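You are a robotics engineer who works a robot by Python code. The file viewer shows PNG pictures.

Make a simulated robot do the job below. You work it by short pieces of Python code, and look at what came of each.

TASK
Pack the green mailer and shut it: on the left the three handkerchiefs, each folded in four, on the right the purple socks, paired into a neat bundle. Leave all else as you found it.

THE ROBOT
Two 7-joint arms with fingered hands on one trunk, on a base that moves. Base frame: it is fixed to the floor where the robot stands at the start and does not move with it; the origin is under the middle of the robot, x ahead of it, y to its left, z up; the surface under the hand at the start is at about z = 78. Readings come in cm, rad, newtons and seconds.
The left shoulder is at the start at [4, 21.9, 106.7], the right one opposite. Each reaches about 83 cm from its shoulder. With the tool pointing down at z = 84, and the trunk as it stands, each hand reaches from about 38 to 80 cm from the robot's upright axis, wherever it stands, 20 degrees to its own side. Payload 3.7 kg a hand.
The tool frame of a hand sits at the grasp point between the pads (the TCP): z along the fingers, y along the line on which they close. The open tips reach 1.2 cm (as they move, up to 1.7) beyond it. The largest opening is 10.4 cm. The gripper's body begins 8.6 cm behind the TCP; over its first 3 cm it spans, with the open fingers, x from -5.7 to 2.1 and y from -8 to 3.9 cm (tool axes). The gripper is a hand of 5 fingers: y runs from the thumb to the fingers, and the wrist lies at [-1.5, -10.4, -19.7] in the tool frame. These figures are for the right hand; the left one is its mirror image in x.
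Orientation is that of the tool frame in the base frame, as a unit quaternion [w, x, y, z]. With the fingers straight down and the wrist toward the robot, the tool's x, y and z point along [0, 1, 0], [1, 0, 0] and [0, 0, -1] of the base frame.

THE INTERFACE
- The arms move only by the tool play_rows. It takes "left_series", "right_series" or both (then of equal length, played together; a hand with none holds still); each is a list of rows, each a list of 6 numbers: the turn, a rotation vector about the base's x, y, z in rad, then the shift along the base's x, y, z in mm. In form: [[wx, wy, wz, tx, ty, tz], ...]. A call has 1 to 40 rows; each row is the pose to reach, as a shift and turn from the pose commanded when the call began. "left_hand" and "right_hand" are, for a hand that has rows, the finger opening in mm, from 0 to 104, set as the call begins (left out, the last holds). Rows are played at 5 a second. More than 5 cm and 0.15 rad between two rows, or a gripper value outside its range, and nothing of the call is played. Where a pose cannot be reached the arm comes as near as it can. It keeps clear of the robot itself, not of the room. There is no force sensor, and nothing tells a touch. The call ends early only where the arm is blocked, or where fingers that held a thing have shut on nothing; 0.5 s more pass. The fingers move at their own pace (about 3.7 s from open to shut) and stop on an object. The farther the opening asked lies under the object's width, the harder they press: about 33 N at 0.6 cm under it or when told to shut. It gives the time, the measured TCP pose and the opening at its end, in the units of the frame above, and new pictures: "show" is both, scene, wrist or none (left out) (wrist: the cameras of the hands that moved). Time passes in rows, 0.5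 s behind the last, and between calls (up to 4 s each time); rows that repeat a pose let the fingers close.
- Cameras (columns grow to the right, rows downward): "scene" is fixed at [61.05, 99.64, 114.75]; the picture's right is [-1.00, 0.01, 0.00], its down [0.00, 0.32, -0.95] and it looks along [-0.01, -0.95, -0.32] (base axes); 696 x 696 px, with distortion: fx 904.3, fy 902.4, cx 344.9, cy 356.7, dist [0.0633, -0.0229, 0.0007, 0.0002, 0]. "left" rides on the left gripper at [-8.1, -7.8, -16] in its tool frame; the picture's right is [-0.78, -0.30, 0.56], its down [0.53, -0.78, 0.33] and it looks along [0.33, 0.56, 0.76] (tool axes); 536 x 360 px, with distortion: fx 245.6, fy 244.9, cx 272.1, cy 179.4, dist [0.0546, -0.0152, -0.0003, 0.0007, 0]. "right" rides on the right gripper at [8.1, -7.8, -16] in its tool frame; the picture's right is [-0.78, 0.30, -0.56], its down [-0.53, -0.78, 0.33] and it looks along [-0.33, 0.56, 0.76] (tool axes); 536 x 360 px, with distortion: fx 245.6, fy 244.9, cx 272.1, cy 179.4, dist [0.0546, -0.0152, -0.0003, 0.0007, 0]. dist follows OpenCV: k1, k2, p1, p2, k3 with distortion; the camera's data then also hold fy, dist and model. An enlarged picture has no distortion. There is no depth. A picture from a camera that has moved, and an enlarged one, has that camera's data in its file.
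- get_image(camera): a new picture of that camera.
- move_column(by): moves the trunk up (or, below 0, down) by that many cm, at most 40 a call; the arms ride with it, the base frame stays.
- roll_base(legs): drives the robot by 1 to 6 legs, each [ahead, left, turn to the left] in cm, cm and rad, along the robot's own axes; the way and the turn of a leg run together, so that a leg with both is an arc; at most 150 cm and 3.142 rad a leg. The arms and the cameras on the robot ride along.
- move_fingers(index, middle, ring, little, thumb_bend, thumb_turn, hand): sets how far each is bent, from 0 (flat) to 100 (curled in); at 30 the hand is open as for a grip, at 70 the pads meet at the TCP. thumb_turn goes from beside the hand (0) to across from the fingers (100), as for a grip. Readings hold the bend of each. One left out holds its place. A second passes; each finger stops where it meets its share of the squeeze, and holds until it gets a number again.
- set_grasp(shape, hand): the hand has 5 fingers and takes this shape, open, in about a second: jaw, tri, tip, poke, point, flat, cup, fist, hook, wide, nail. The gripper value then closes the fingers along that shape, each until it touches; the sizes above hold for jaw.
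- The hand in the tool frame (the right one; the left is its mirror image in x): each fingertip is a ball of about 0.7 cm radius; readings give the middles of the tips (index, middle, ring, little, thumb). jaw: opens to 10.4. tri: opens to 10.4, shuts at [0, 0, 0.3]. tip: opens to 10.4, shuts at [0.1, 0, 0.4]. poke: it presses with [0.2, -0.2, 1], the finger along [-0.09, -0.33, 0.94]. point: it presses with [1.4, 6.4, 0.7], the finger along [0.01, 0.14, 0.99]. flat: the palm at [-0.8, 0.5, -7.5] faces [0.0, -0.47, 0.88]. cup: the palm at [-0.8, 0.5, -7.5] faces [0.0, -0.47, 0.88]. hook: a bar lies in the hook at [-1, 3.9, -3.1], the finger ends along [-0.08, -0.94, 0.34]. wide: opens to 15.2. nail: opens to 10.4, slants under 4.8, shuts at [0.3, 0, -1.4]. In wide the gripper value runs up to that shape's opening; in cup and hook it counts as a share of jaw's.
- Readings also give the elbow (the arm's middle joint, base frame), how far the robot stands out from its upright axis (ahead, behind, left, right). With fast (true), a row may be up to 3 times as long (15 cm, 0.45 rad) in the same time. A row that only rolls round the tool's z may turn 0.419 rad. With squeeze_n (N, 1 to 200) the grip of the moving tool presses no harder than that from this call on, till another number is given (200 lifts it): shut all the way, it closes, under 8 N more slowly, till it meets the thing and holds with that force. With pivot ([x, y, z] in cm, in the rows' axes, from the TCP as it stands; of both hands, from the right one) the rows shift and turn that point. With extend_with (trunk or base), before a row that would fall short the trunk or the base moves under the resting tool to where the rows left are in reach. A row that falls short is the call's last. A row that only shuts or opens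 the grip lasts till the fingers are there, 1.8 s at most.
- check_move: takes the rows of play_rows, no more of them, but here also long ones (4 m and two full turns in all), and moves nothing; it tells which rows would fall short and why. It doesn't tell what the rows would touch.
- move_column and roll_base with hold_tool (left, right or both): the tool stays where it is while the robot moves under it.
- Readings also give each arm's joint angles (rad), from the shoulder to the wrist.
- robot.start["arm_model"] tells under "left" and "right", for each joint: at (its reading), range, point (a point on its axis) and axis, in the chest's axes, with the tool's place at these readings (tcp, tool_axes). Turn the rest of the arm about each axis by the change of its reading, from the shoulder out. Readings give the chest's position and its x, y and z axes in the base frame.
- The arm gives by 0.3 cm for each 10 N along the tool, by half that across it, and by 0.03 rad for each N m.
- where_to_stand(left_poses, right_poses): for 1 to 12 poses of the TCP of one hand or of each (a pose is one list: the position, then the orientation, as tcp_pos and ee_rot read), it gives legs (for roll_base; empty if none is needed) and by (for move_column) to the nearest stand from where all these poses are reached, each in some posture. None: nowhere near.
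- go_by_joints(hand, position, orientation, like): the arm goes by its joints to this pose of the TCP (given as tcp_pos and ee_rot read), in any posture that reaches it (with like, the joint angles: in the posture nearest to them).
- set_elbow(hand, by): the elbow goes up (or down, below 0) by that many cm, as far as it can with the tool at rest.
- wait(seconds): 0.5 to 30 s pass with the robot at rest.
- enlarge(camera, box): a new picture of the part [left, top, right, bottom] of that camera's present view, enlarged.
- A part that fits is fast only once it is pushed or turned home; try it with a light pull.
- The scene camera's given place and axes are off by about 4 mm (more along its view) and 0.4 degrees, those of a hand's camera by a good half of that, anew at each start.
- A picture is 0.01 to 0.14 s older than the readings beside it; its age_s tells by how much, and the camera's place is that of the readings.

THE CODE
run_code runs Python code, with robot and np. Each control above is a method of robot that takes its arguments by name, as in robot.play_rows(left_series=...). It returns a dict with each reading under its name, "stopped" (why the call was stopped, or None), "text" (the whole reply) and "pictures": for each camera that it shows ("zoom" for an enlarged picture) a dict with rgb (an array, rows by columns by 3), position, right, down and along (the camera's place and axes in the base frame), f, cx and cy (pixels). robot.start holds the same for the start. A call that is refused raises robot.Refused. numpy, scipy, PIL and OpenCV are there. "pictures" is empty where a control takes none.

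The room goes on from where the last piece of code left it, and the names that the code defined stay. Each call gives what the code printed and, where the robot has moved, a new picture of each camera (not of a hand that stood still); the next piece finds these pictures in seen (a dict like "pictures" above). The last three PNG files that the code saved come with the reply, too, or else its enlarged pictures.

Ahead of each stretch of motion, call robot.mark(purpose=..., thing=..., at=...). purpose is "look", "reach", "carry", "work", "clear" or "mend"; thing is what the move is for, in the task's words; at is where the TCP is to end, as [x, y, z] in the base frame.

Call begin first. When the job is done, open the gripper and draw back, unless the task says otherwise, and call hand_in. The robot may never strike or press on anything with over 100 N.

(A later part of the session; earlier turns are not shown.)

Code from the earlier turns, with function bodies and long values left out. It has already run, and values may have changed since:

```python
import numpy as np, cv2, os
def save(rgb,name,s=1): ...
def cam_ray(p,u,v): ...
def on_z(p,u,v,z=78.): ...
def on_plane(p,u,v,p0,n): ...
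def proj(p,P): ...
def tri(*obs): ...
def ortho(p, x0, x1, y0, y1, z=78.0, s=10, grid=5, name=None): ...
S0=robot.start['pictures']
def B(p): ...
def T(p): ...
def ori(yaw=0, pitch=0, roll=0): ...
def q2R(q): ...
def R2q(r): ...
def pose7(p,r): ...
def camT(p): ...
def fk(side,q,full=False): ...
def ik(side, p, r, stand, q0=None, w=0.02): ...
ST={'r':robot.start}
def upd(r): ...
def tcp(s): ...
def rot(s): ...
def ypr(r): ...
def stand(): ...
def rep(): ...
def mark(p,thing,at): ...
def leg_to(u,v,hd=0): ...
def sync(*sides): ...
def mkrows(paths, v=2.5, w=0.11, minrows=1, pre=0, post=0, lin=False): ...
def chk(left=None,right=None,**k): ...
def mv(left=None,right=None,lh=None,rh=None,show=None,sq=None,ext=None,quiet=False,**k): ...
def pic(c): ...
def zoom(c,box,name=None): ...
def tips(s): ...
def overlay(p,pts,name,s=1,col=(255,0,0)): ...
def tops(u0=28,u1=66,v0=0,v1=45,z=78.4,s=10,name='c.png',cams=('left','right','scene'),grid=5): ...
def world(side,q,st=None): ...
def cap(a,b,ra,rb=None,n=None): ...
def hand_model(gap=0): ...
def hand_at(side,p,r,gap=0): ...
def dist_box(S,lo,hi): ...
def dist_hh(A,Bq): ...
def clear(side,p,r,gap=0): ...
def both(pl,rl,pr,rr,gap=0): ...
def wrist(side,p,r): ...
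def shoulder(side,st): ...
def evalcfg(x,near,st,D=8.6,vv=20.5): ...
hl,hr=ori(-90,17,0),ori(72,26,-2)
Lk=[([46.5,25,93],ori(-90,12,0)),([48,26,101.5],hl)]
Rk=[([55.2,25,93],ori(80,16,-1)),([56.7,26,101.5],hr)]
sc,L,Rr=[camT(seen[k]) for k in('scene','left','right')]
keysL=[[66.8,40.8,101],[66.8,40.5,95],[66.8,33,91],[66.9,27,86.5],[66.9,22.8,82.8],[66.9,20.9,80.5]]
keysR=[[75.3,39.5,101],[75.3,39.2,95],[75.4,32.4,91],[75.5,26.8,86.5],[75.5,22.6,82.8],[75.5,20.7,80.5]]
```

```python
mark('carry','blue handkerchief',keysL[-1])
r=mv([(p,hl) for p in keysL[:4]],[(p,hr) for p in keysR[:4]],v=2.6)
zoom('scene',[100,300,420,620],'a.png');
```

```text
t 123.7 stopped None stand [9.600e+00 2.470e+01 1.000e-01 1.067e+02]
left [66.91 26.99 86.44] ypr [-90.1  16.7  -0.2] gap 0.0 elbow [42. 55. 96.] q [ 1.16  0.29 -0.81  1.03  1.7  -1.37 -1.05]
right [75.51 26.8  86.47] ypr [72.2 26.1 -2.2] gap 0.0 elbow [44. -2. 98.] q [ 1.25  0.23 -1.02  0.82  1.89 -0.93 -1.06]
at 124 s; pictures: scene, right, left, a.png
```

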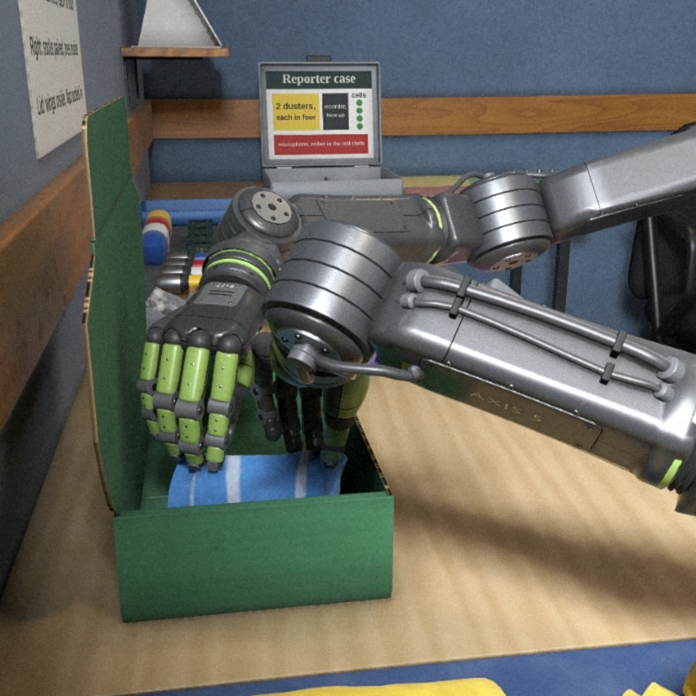

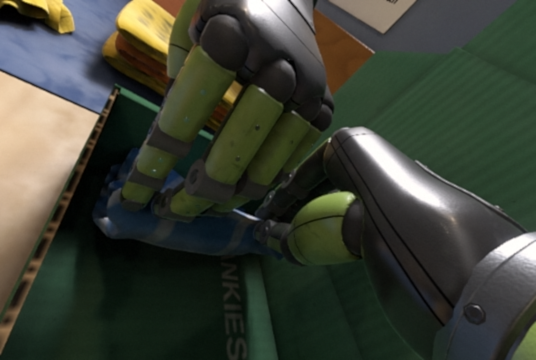

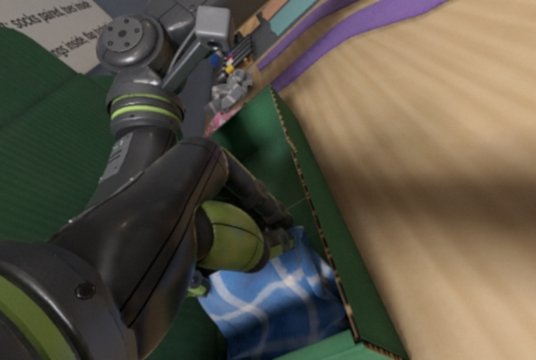

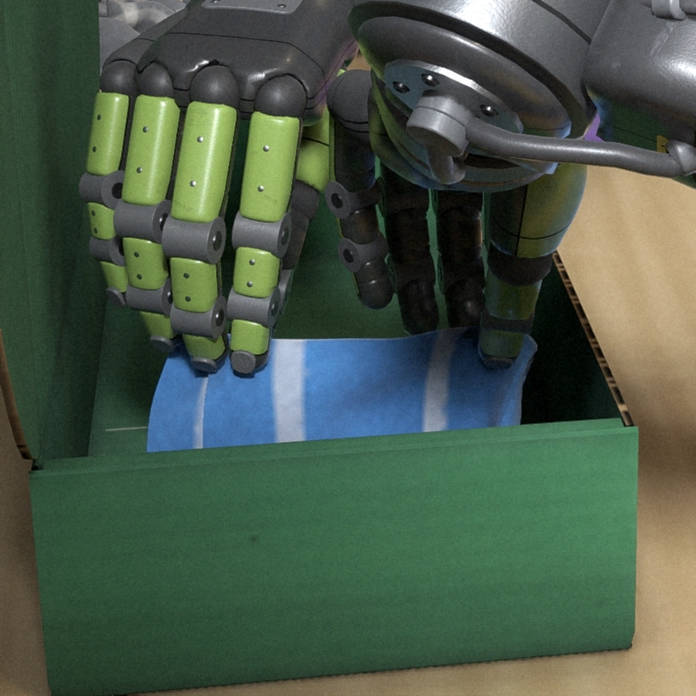

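```python
r=mv([(p,hl) for p in keysL[4:]],[(p,hr) for p in keysR[4:]],v=2.0)
zoom('left',[180,180,400,360],'a.png')
mark('clear','blue handkerchief',[66,30,97])
r=mv([([66.9,20.7,83],None),([67,23,89],None),([64,30,96],ori(-70,15,5))],[([75.4,20.4,83],None),([75.2,19,89],None),([72,11,96],ori(50,24,-2))],lh=20,rh=20,pre=1,v=2.6)
ps=tops(60,86,-2,40,s=14,z=78.8,cams=('left','right'))
```

```text
t 126.3 stopped None stand [9.600e+00 2.470e+01 1.000e-01 1.067e+02]
left [66.95 20.94 80.47] ypr [-90.2  17.1   0.1] gap 0.0 elbow [42. 50. 94.] q [ 1.11  0.15 -0.88  0.9   1.66 -1.24 -1.14]
right [75.5  20.58 80.57] ypr [72.3 26.2 -2.3] gap 0.0 elbow [42. -5. 95.] q [ 1.14  0.29 -0.94  0.74  1.94 -0.98 -1.27]
t 129.9 stopped None stand [9.600e+00 2.470e+01 1.000e-01 1.067e+02]
left [63.98 30.02 95.9 ] ypr [-70.3  15.    5.1] gap 1.92 elbow [40. 62. 98.] q [ 1.21  0.55 -0.83  1.61  1.48 -1.22 -0.38]
right [71.95 10.9  96.  ] ypr [49.8 24.  -1.9] gap 2.1 elbow [ 37. -18. 103.] q [ 1.36  0.78 -1.13  1.47  1.64 -0.8  -0.32]
at 130 s; pictures: scene, right, left, a.png, c.png
```

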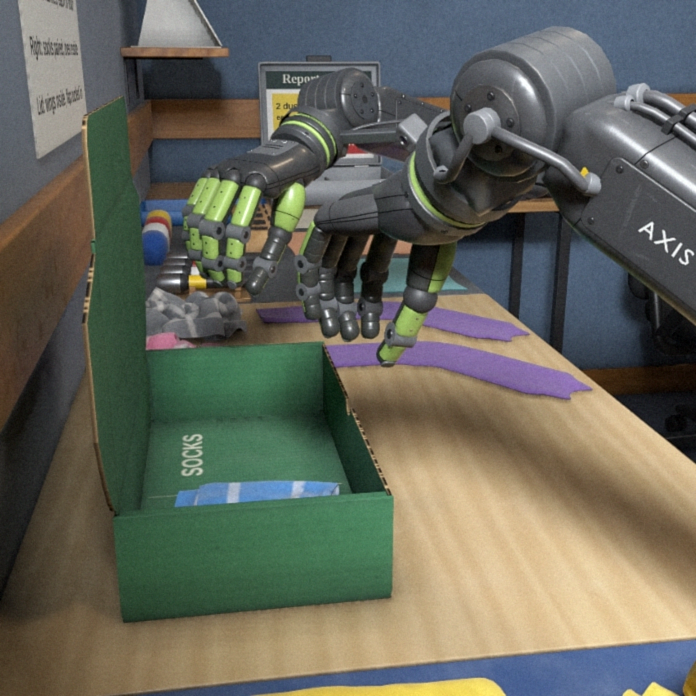

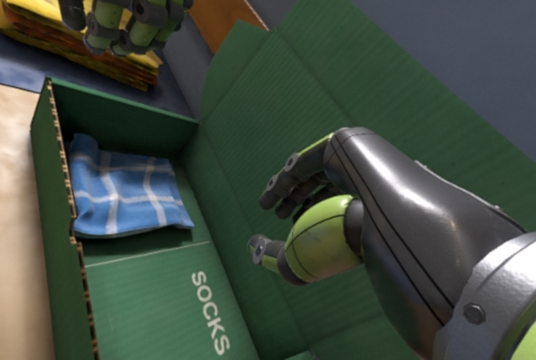

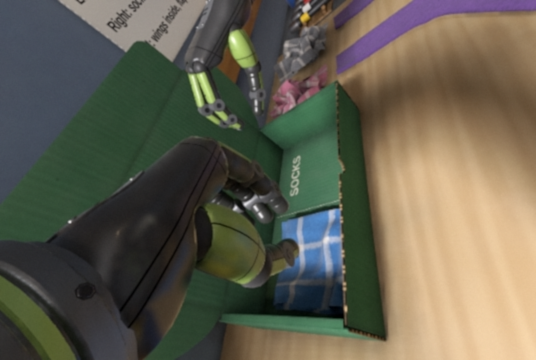

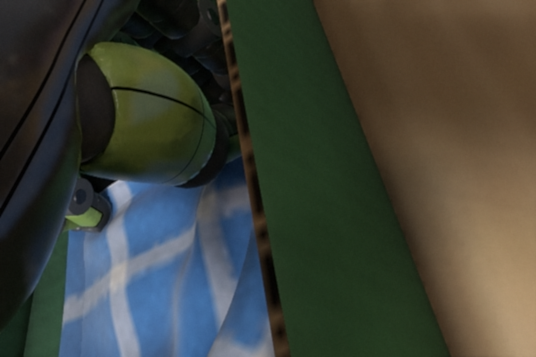

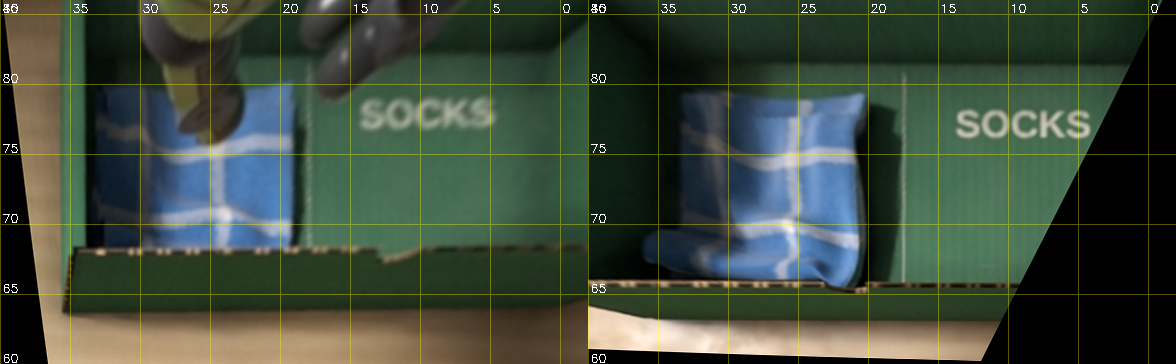

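```python
zoom('right',[50,110,220,260],'a.png');zoom('left',[255,20,365,130],'b.png');zoom('left',[260,190,380,330],'c.png');
```

```text
at 130 s; pictures: a.png, b.png, c.png
```

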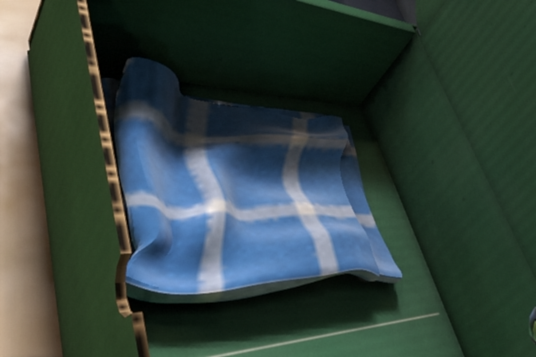

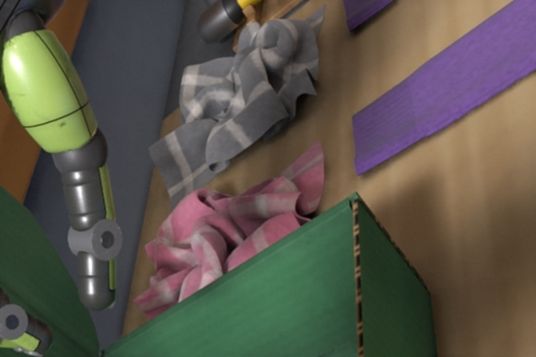

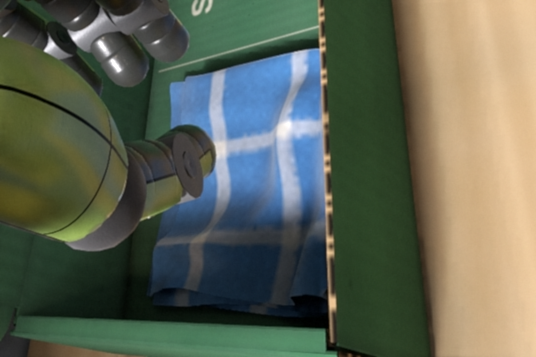

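```python
zl=zoom('left',[255,20,365,130]); print(on_z(zl,321,143,79),on_z(zl,321,143,80.5))
mark('reach','pink handkerchief',[68,-19,90])
r=mv([([54,30,100],ori(-60,20,10))],[([70,-6,96],ori(30,15,0)),([68,-20,91],ori(10,5,0))],lh=50,rh=35,v=3) if False else None
Lk=[([60,30,98],ori(-65,18,8)),([54,30,100],ori(-60,20,10))];Rk=[([70,-6,96],ori(30,15,0)),([68,-20,91],ori(10,5,0))]
r=mv(Lk,Rk,lh=50,rh=35,v=3)
zoom('right',[120,20,340,240],'a.png');
```

```text
[ 70.96228069 -20.74471179  79.        ] [ 69.95337872 -17.78428422  80.5       ]
t 132.7 stopped None stand [9.600e+00 2.470e+01 1.000e-01 1.068e+02]
left [54.03 29.97 99.92] ypr [-60.3  19.8   9.9] gap 4.84 elbow [37. 67. 99.] q [ 1.18  0.72 -0.78  2.18  1.2  -1.23  0.21]
right [ 67.94 -20.17  90.94] ypr [10.1  5.2 -0.1] gap 3.48 elbow [ 27. -26. 105.] q [ 1.35  1.18 -1.15  1.35  1.47 -1.02 -0.04]
at 133 s; pictures: scene, right, left, a.png
```

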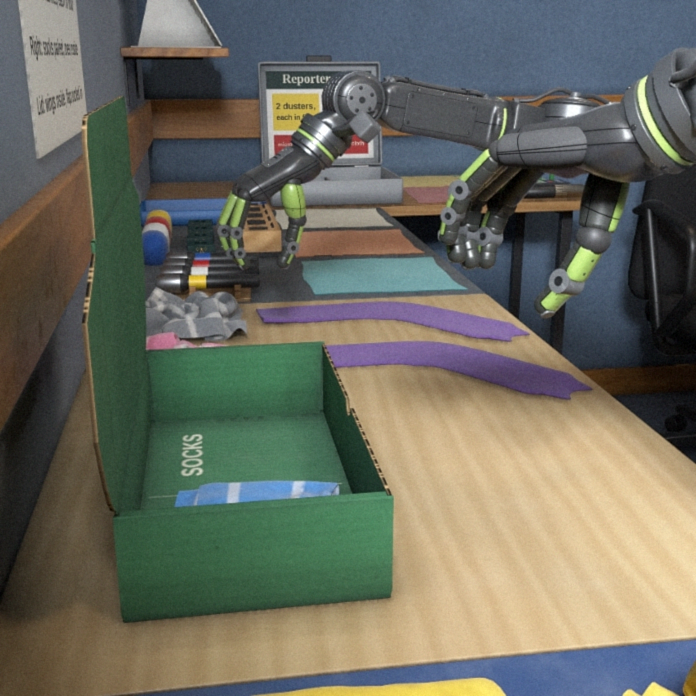

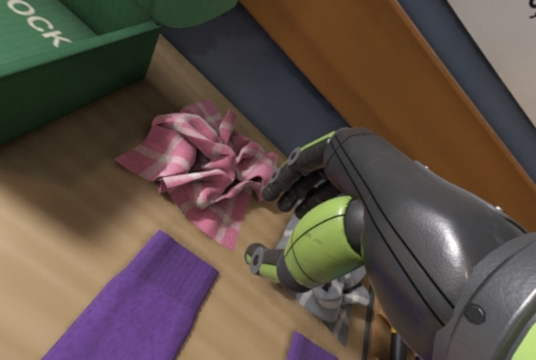

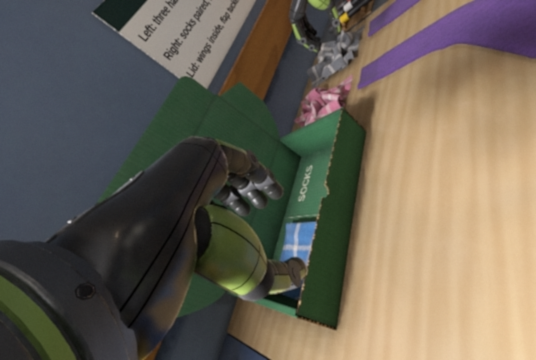

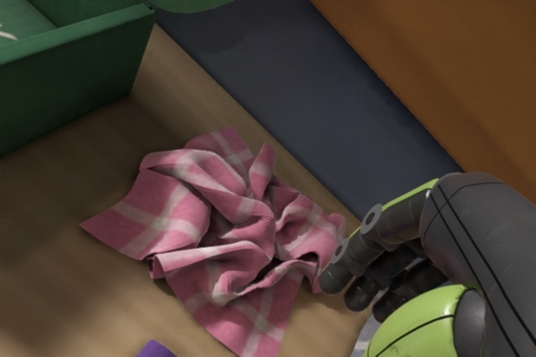

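```python
zr=zoom('right',[105,115,255,255]); save(zr['rgb'],'a.png',2)
zl2=zoom('left',[290,70,370,130]); save(zl2['rgb'],'b.png',2)
zr2=zoom('right',[100,90,290,260])
ortho(zr2,64,90,-26,2,s=30,z=79.5,grid=2,name='c.png');
```

```text
at 133 s; pictures: a.png, b.png, c.png
```

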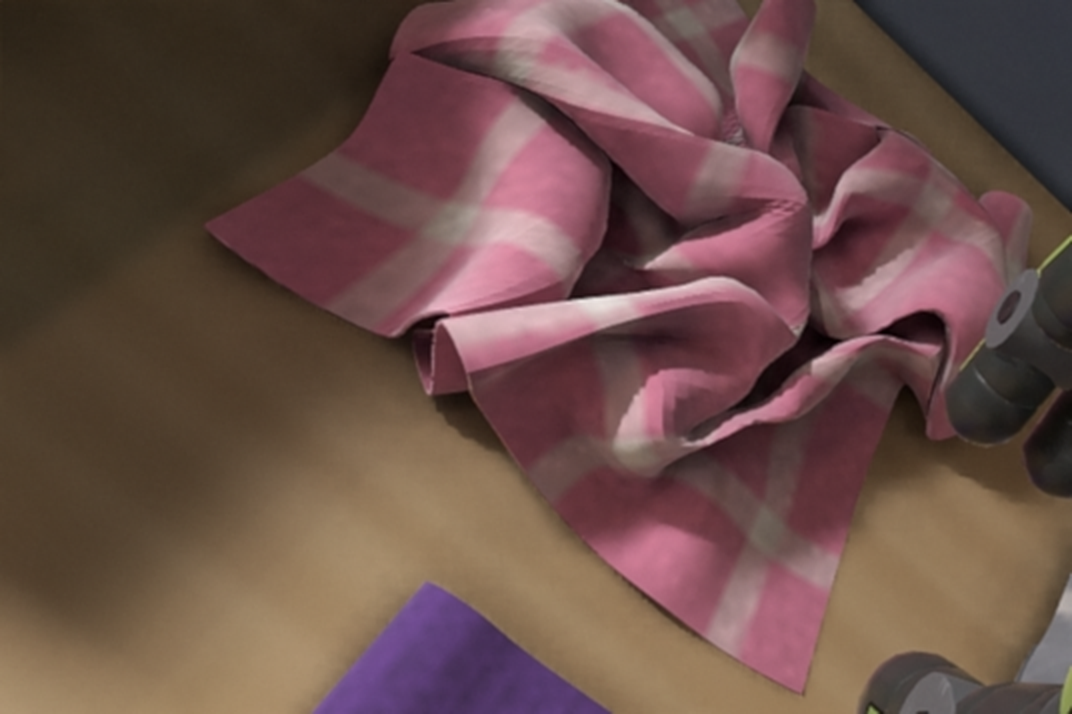

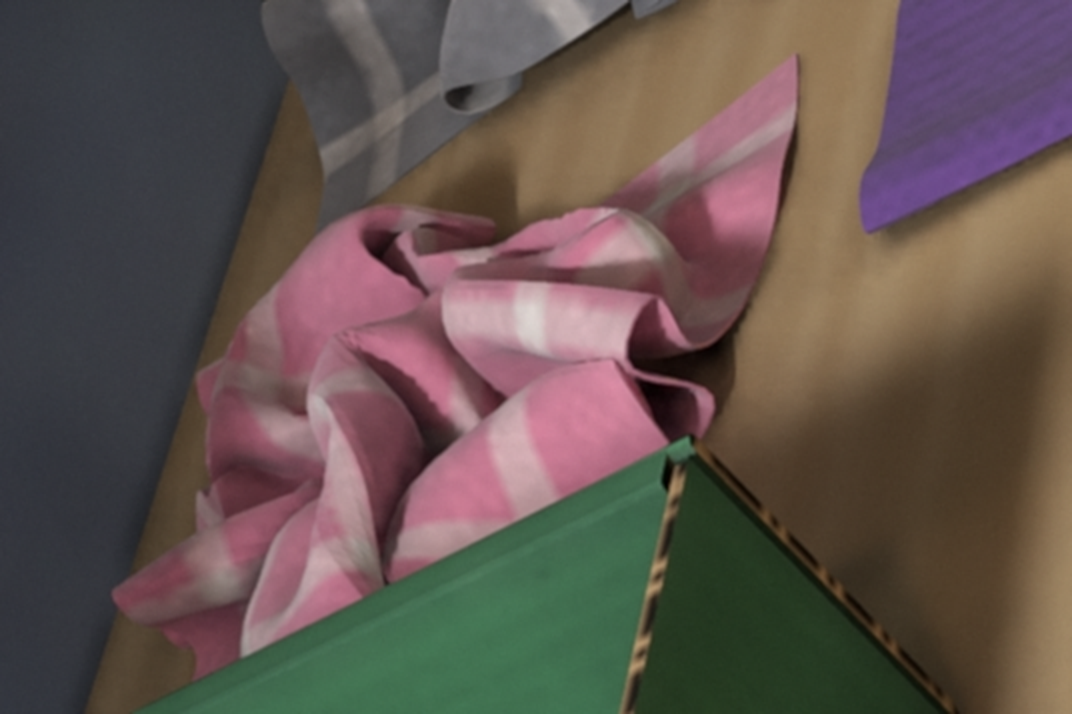

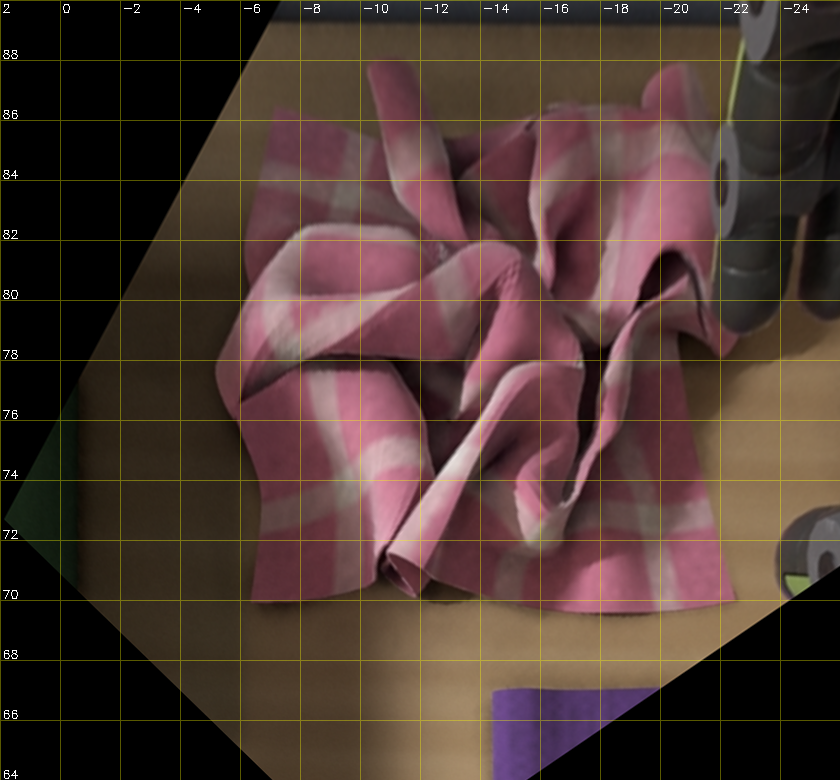

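```python
print('RN',tri((zr,803/2,693/2),(zl2,797/2,55/2)), on_z(zr,803/2,693/2,78.2))
print('LN',on_z(zr,207/2,228/2,78.2),on_z(zr,207/2,228/2,79.2))
R_s=camT(S0['right']); print(proj(R_s,[on_z(zr,207/2,228/2,z) for z in(78.2,79.2,80.2)]))
save(R_s['rgb'][60:160,240:350],'a.png',8)
for v0 in(0,4):
  for s,p,r in(('left',[72.5,-8.3,79.4],ori(-45)),('right',[72.5,-20.8,79.4],ori(45))):
    q,e,el=ik(s,p,r,(9.5,v0,0,106.7),q0=ST['r'][s+'_joint angles']); print(v0,s,q.round(2),round(e,2),el.round(0))
both([72.5,-8.3,79.4],ori(-45),[72.5,-20.8,79.4],ori(45),2.2)
```

```text
RN (array([ 71.07, -22.84,  78.36]), [0.5, 0.5]) [ 70.62770342 -23.00415683  78.2       ]
LN [70.55516302 -6.13208706 78.2       ] [70.08850574 -6.40385408 79.2       ]
[[257.29033908 130.4896297 ]
 [261.17038306 130.5374782 ]
 [265.22422809 130.58605762]]
0 left [ 1.23 -0.04 -1.08  0.82  1.01 -1.03 -0.05] 0.0 [43. 19. 97.]
0 right [ 1.25  0.64 -1.23  1.12  1.53 -0.99 -0.43] 0.0 [ 39. -40.  99.]
4 left [ 1.27 -0.18 -1.08  0.64  1.   -0.99 -0.08] 0.0 [43. 18. 98.]
4 right [ 1.24  0.69 -1.19  1.07  1.58 -1.02 -0.54] 0.0 [ 38. -37.  99.]
 L {'front': 5.8, 'back': 6.6, 'lid': 3.4, 'left': 31.7, 'right': 3.7} 
 R {'front': 19.7, 'back': 18.4, 'lid': 12.5, 'left': 51.6, 'right': 17.0}  hh 5.0
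at 133 s; pictures: a.png
```

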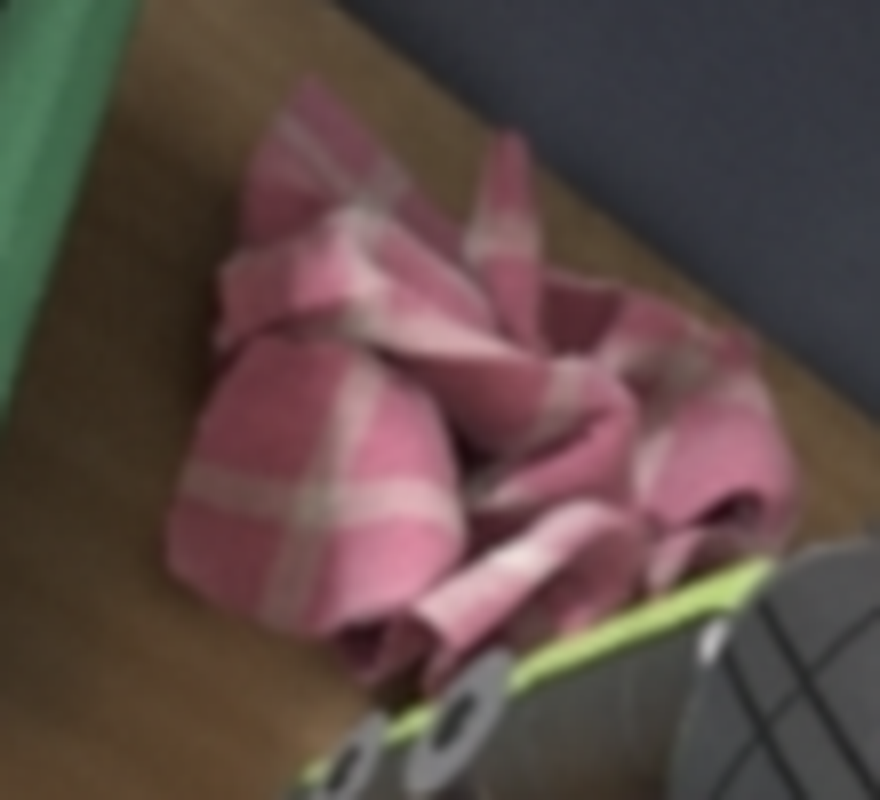

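```python
mark('reach','pink handkerchief',[71.9,-8.2,84])
r=upd(robot.roll_base(legs=[leg_to(9.5,2)],hold_tool='right')); sync(); rep()
Lk=[([66,-3,93],ori(-50,8,4)),([71.2,-7.6,84.5],ori(-45,0,0))];Rk=[([70,-21,88],ori(30,3,0)),([71.8,-21.6,84],ori(45,0,0))]
r=mv(Lk,Rk,lh=22,rh=22,v=3)
zl=zoom('left',[230,130,400,290]);zr=zoom('right',[140,130,310,290]); save(np.hstack([zl['rgb'],zr['rgb']]),'a.png')
a=ortho(zl,66,80,-16,-2,s=35,z=79.2,grid=1);b=ortho(zr,66,80,-28,-14,s=35,z=78.3,grid=1);save(np.hstack([a,b]),'c.png')
```

```text
t 137.8 stopped None stand [9.800e+00 2.600e+00 1.000e-01 1.067e+02]
left [53.91  7.72 99.94] ypr [-60.3  19.8   9.9] gap 4.84 elbow [37. 45. 99.] q [ 1.2   0.73 -0.8   2.18  1.21 -1.22  0.22]
right [ 68.01 -19.6   91.  ] ypr [10.   5.  -0.1] gap 3.48 elbow [ 35. -43. 104.] q [ 1.42  0.88 -1.26  1.72  1.06 -1.18  0.68]
t 140.5 stopped None stand [9.800e+00 2.600e+00 1.000e-01 1.067e+02]
left [71.21 -7.65 84.46] ypr [-45.2  -0.1   0.1] gap 1.78 elbow [ 44.  22. 100.] q [ 1.34 -0.03 -1.16  0.92  1.08 -1.1   0.08]
right [ 71.78 -21.56  83.97] ypr [45.1  0.2  0.2] gap 2.2 elbow [ 37. -39. 101.] q [ 1.32  0.74 -1.2   1.18  1.59 -1.08 -0.44]
at 140 s; pictures: scene, right, left, a.png, c.png
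```

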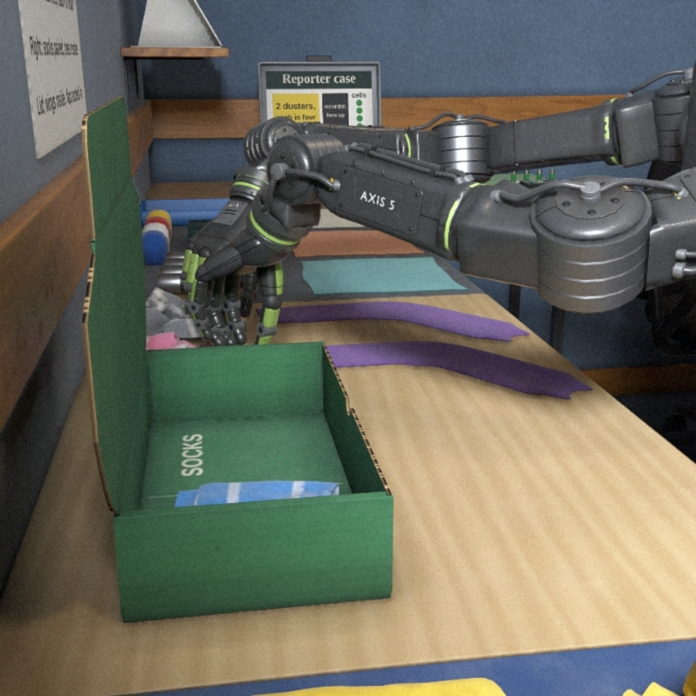

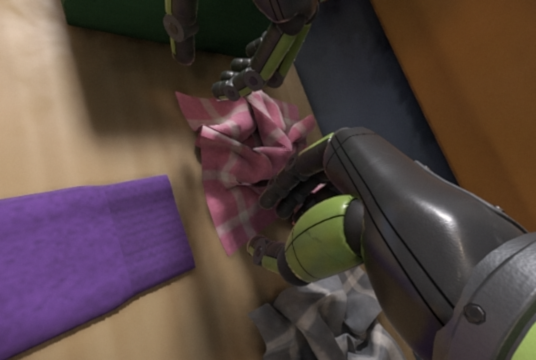

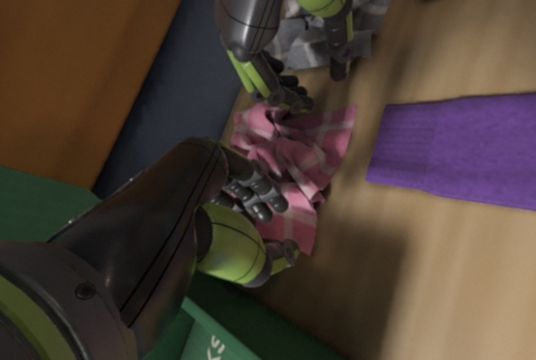

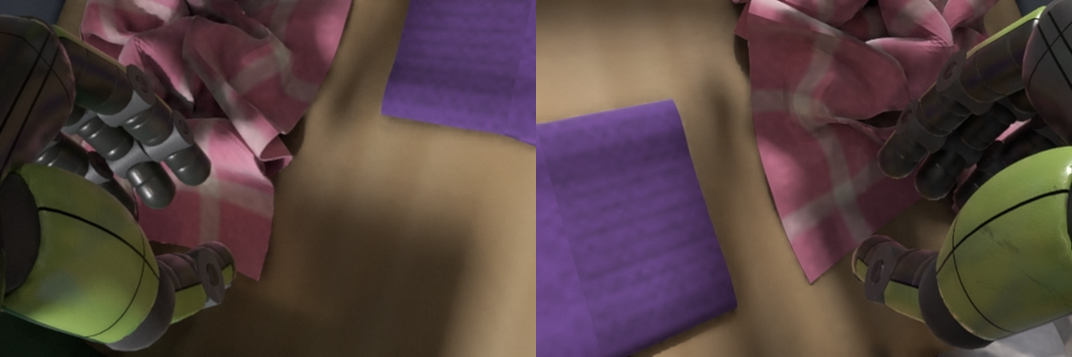

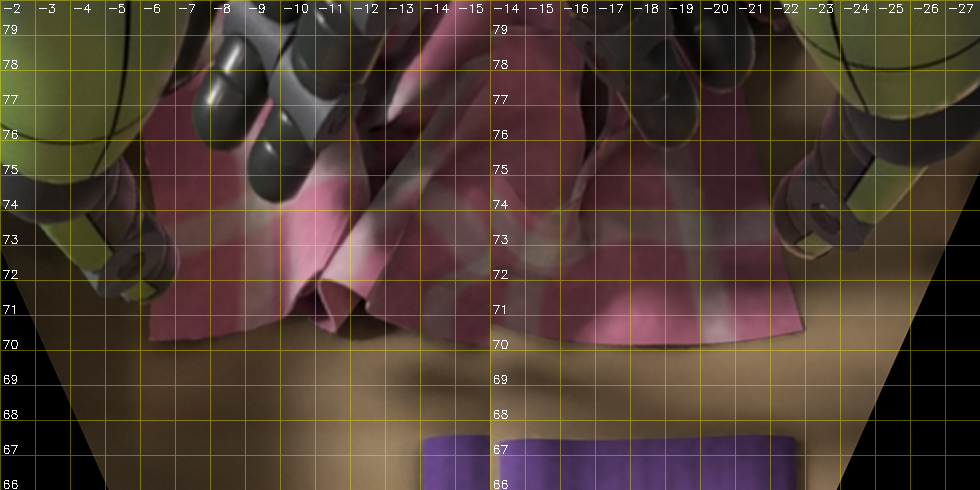

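```python
za=zoom('right',[160,70,270,160]); zb=zoom('left',[290,85,375,160]); save(np.hstack([za['rgb'],zb['rgb']]),'a.png',1.3)
L,Rr=pic('left'),pic('right')
print('LN',tri((zl,259,281),(Rr,176,92.5)),'RN',tri((zr,810-536,284),(L,355,104.5)))
print(r['left_fingertips'],r['right_fingertips'])
```

```text
LN (array([70.32, -6.26, 78.96]), [0.01, 0.01]) RN (array([ 71.36, -23.05,  77.2 ]), [0.27, 0.27])
[[-0.64, 1.79, 0.37], [1.11, 1.84, 0.43], [2.79, 1.85, 0.1], [4.2, 2.09, -1.27], [0.0, -1.76, 0.33]] [[0.59, 1.78, 0.39], [-1.12, 1.83, 0.41], [-2.73, 1.92, -0.03], [-4.32, 2.1, -1.23], [-0.02, -1.89, 0.32]]
at 140 s; pictures: a.png
```

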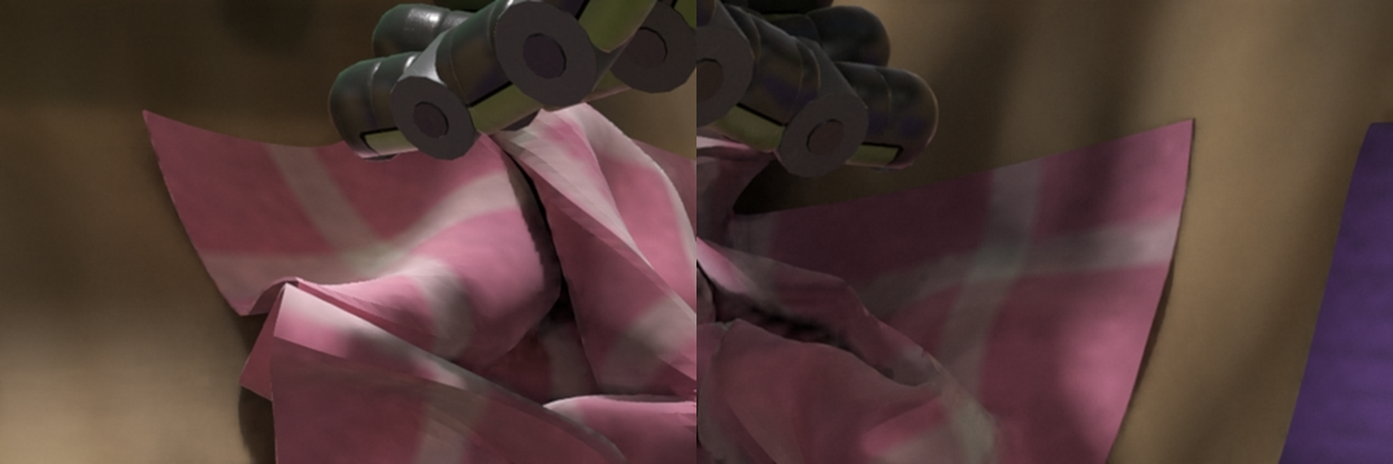

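```python
mark('reach','pink handkerchief',[72.4,-8,79.3])
r=mv([([72.3,-7.95,81.5],ori(-42)),([72.4,-8.0,78.75],None)],[([72.2,-20.8,81.5],ori(50)),([72.3,-20.7,78.7],None)],v=1.8)
zl=zoom('left',[230,170,350,280]);zr=zoom('right',[190,170,310,280]); save(np.hstack([zl['rgb'],zr['rgb']]),'a.png')
if min(tcp('left')[2]-78.75,tcp('right')[2]-78.7)>0.35:
    r=mv([(None,None)],[(None,None)],lh=0,rh=0,sq=16,post=1)
    print(r['left_fingertips'],r['right_fingertips'])
    zl=zoom('left',[230,170,350,280]);zr=zoom('right',[190,170,310,280]); save(np.hstack([zl['rgb'],zr['rgb']]),'b.png')
```

```text
!! left off by [-0.   -0.11  0.72] 0.011
!! right off by [ 0.03 -0.01  0.67] 0.006
t 141.9 stopped None stand [9.800e+00 2.600e+00 1.000e-01 1.067e+02]
left [72.4  -8.11 79.47] ypr [-42.1   0.6  -0.1] gap 2.06 elbow [ 44.  20. 101.] q [ 1.39 -0.07 -1.47  0.77  1.29 -0.86  0.13]
right [ 72.33 -20.71  79.37] ypr [49.9  0.3  0.1] gap 2.32 elbow [ 38. -37.  99.] q [ 1.25  0.67 -1.19  1.05  1.64 -1.04 -0.64]
!! left off by [-0.06 -0.06  0.7 ] 0.005
!! right off by [-0.01  0.04  0.7 ] 0.004
t 144.2 stopped None stand [9.800e+00 2.600e+00 1.000e-01 1.067e+02]
left [72.34 -8.06 79.45] ypr [-42.    0.3  -0. ] gap 0.0 elbow [ 44.  20. 101.] q [ 1.39 -0.07 -1.47  0.76  1.29 -0.87  0.12]
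right [ 72.29 -20.66  79.4 ] ypr [49.9  0.2  0.1] gap 0.0 elbow [ 38. -37.  99.] q [ 1.25  0.67 -1.2   1.05  1.64 -1.04 -0.63]
[[-0.91, -0.08, 0.2], [1.0, -0.01, 0.36], [2.79, 0.01, 0.04], [4.33, 0.21, -1.21], [0.06, -0.42, 0.32]] [[0.47, 0.05, 0.38], [-1.09, 0.41, 0.36], [-2.71, -0.04, 0.08], [-4.34, 0.23, -1.26], [-0.14, -0.87, 0.39]]
at 144 s; pictures: scene, right, left, a.png, b.png
```

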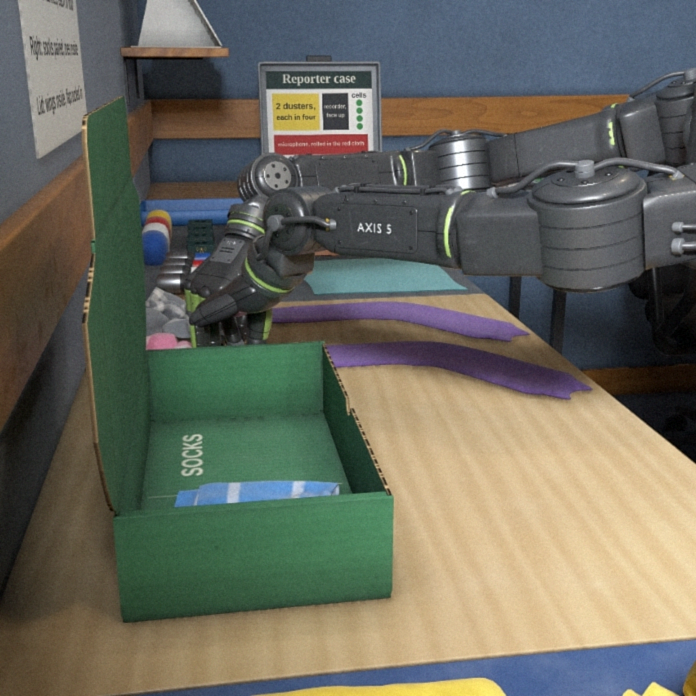

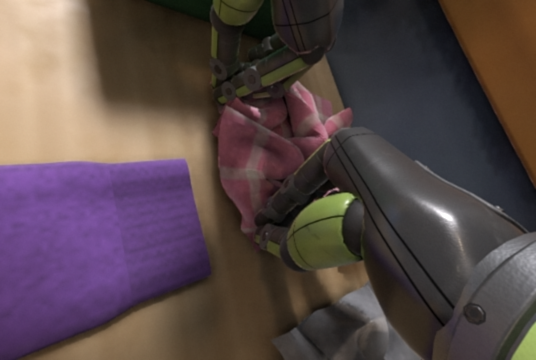

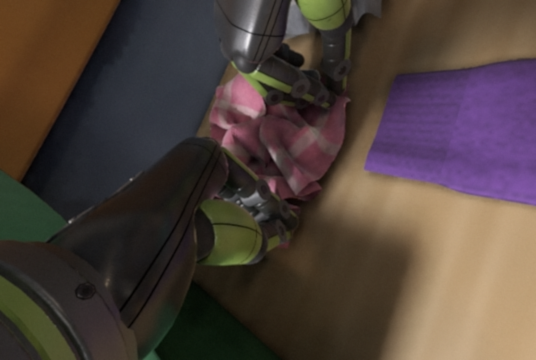

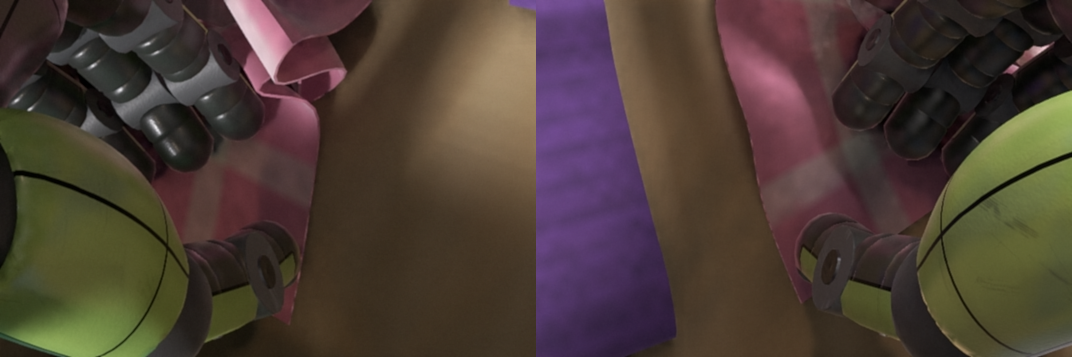

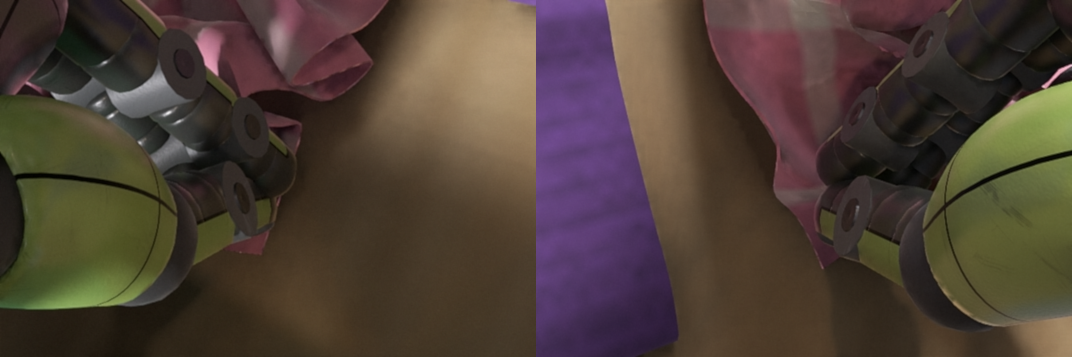

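```python
zoom('right',[195,60,275,130],'a.png'); zoom('left',[260,190,330,260],'b.png');
```

```text
at 144 s; pictures: a.png, b.png
```

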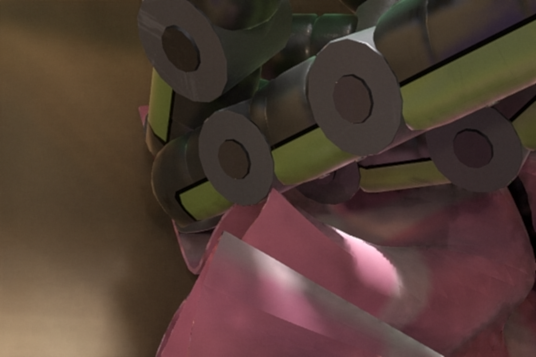

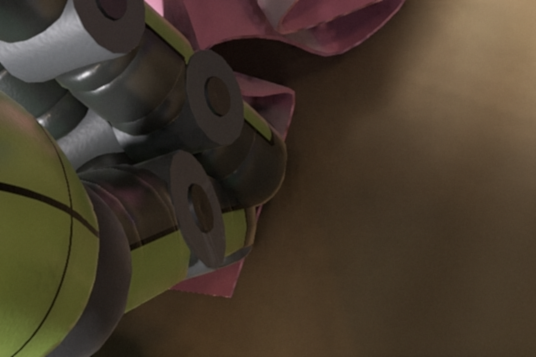

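```python
mark('carry','pink handkerchief',[71,-7.5,83])
r=mv([([71.5,-7.8,83],None)],[([71.3,-21,83],None)],v=1.5)
zoom('right',[160,50,330,270],'a.png'); zoom('left',[230,70,400,290],'b.png');print(r['left_fingertips'],r['right_fingertips'])
```

```text
t 146.5 stopped None stand [9.800e+00 2.600e+00 1.000e-01 1.066e+02]
left [71.53 -7.84 82.89] ypr [-42.    0.1  -0.1] gap 0.0 elbow [ 45.  22. 103.] q [ 1.44 -0.01 -1.45  0.91  1.27 -0.94  0.21]
right [ 71.33 -20.94  82.98] ypr [50.  -0.1  0.2] gap 0.0 elbow [ 38. -39. 101.] q [ 1.31  0.73 -1.21  1.16  1.64 -1.09 -0.55]
[[-0.67, 0.12, 0.43], [1.09, 0.29, 0.43], [2.77, 0.38, 0.01], [4.28, 0.61, -1.24], [0.19, -0.63, 0.26]] [[0.43, 0.12, 0.29], [-1.09, 0.27, 0.39], [-2.71, -0.04, 0.08], [-4.34, 0.23, -1.26], [-0.12, -0.78, 0.24]]
at 148 s; pictures: scene, right, left, a.png, b.png
```

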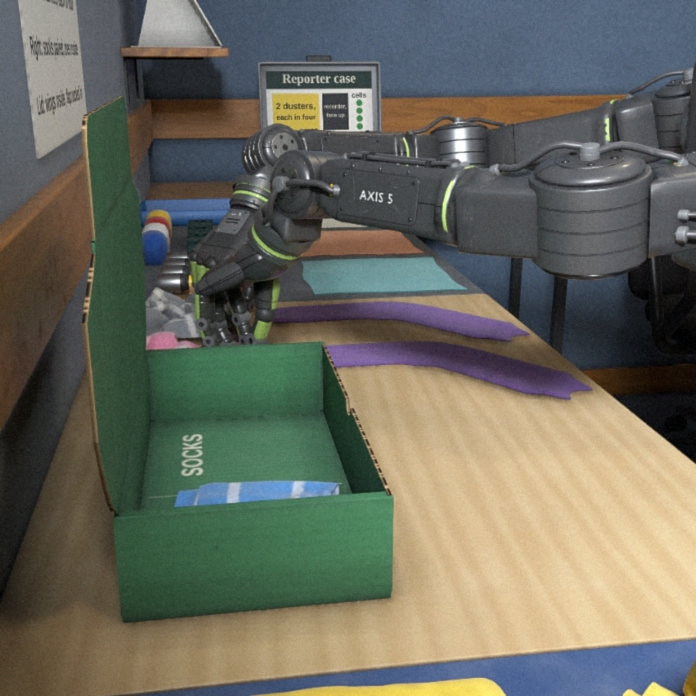

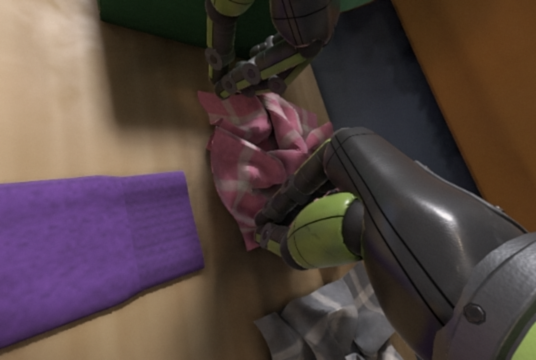

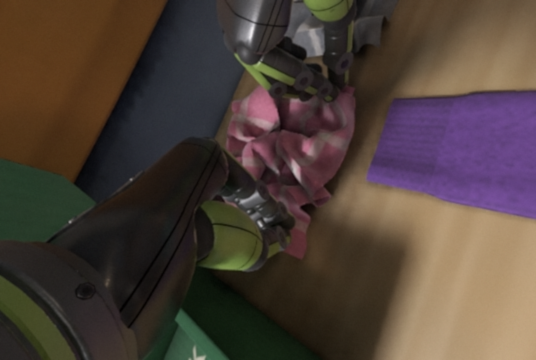

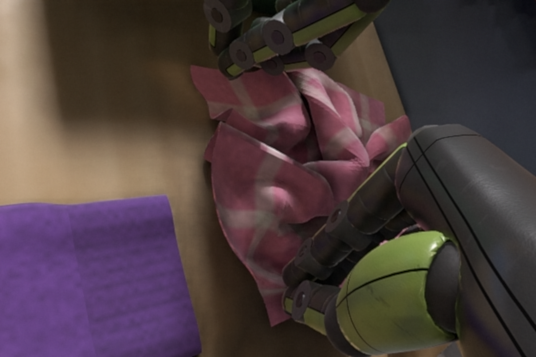

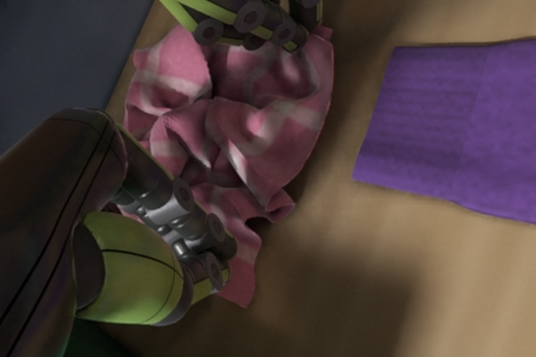

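```python
za=zoom('right',[185,75,275,150]); zb=zoom('left',[265,180,345,270]); save(np.hstack([za['rgb'],zb['rgb']]),'a.png',1.4)
L,Rr=pic('left'),pic('right')
print('LN',tri((L,302.5,259),(Rr,198,91.5)))
a=ortho(za,68,80,-16,-4,s=45,z=78.6,grid=1);b=ortho(zb,68,80,-16,-4,s=45,z=78.6,grid=1);save(np.hstack([a,b]),'c.png')
```

```text
LN (array([70.47, -6.07, 78.77]), [0.01, 0.01])
at 153 s; pictures: a.png, c.png
```

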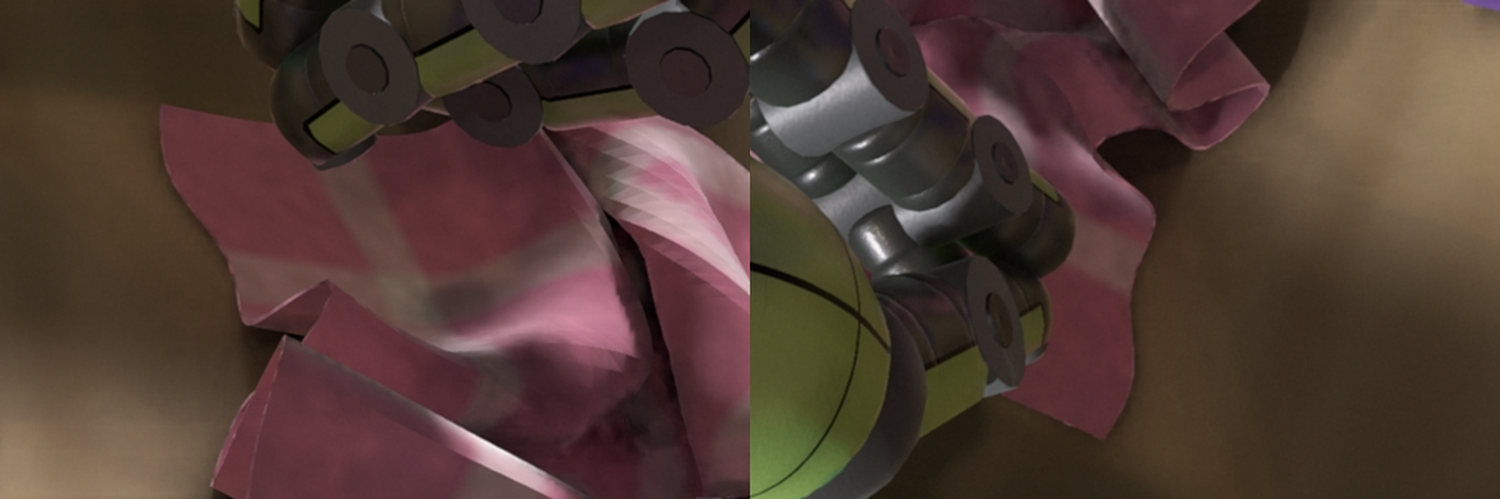

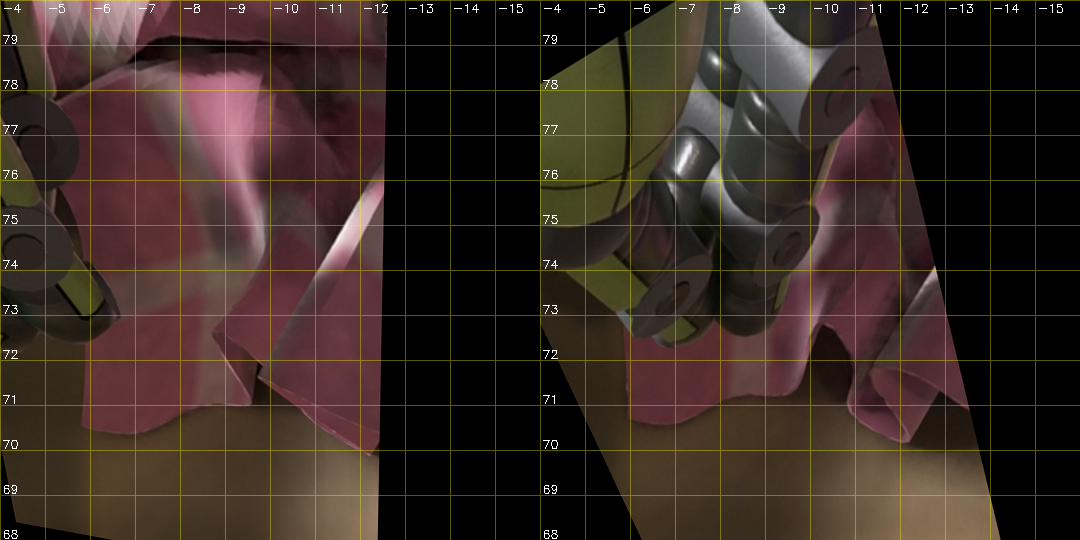

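```python
mark('mend','pink handkerchief',[73,-7.8,79.3])
o=ori(-30,-0.7,1)
r=mv([([72.8,-7.7,81.5],o),([73.0,-7.8,78.7],o)],lh=24,v=1.0)
zl=zoom('left',[230,170,350,280],'a.png')
r=mv([(None,None)],lh=0,sq=16,post=1);print(r['left_fingertips'])
zoom('right',[185,60,275,150],'b.png');zl=zoom('left',[230,170,350,280],'c.png')
```

```text
!! left off by [ 0.14 -0.29  0.7 ] 0.015
t 154.8 stopped None stand [9.800e+00 2.600e+00 1.000e-01 1.066e+02]
left [73.14 -8.09 79.4 ] ypr [-30.3   0.1   0.8] gap 2.56 elbow [ 44.  19. 102.] q [ 1.4  -0.1  -1.51  0.78  1.12 -0.91  0.44]
right [ 71.3  -20.98  82.97] ypr [50.  -0.1  0.2] gap 0.0 elbow [ 38. -39. 101.] q [ 1.31  0.73 -1.21  1.15  1.64 -1.09 -0.56]
!! left off by [ 0.17 -0.29  0.8 ] 0.016
t 161.6 stopped None stand [9.800e+00 2.600e+00 1.000e-01 1.066e+02]
left [73.17 -8.09 79.5 ] ypr [-30.3   0.2   0.9] gap 2.38 elbow [ 44.  20. 101.] q [ 1.4  -0.1  -1.51  0.78  1.12 -0.91  0.44]
right [ 71.3  -20.97  82.98] ypr [50.  -0.1  0.2] gap 0.0 elbow [ 38. -39. 101.] q [ 1.31  0.73 -1.21  1.15  1.64 -1.09 -0.56]
[[-0.6, 1.91, 0.33], [1.02, 1.89, 0.38], [2.83, 2.06, 0.03], [4.3, 2.08, -1.25], [0.03, -1.97, 0.19]]
at 162 s; pictures: scene, left, a.png, b.png, c.png
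```

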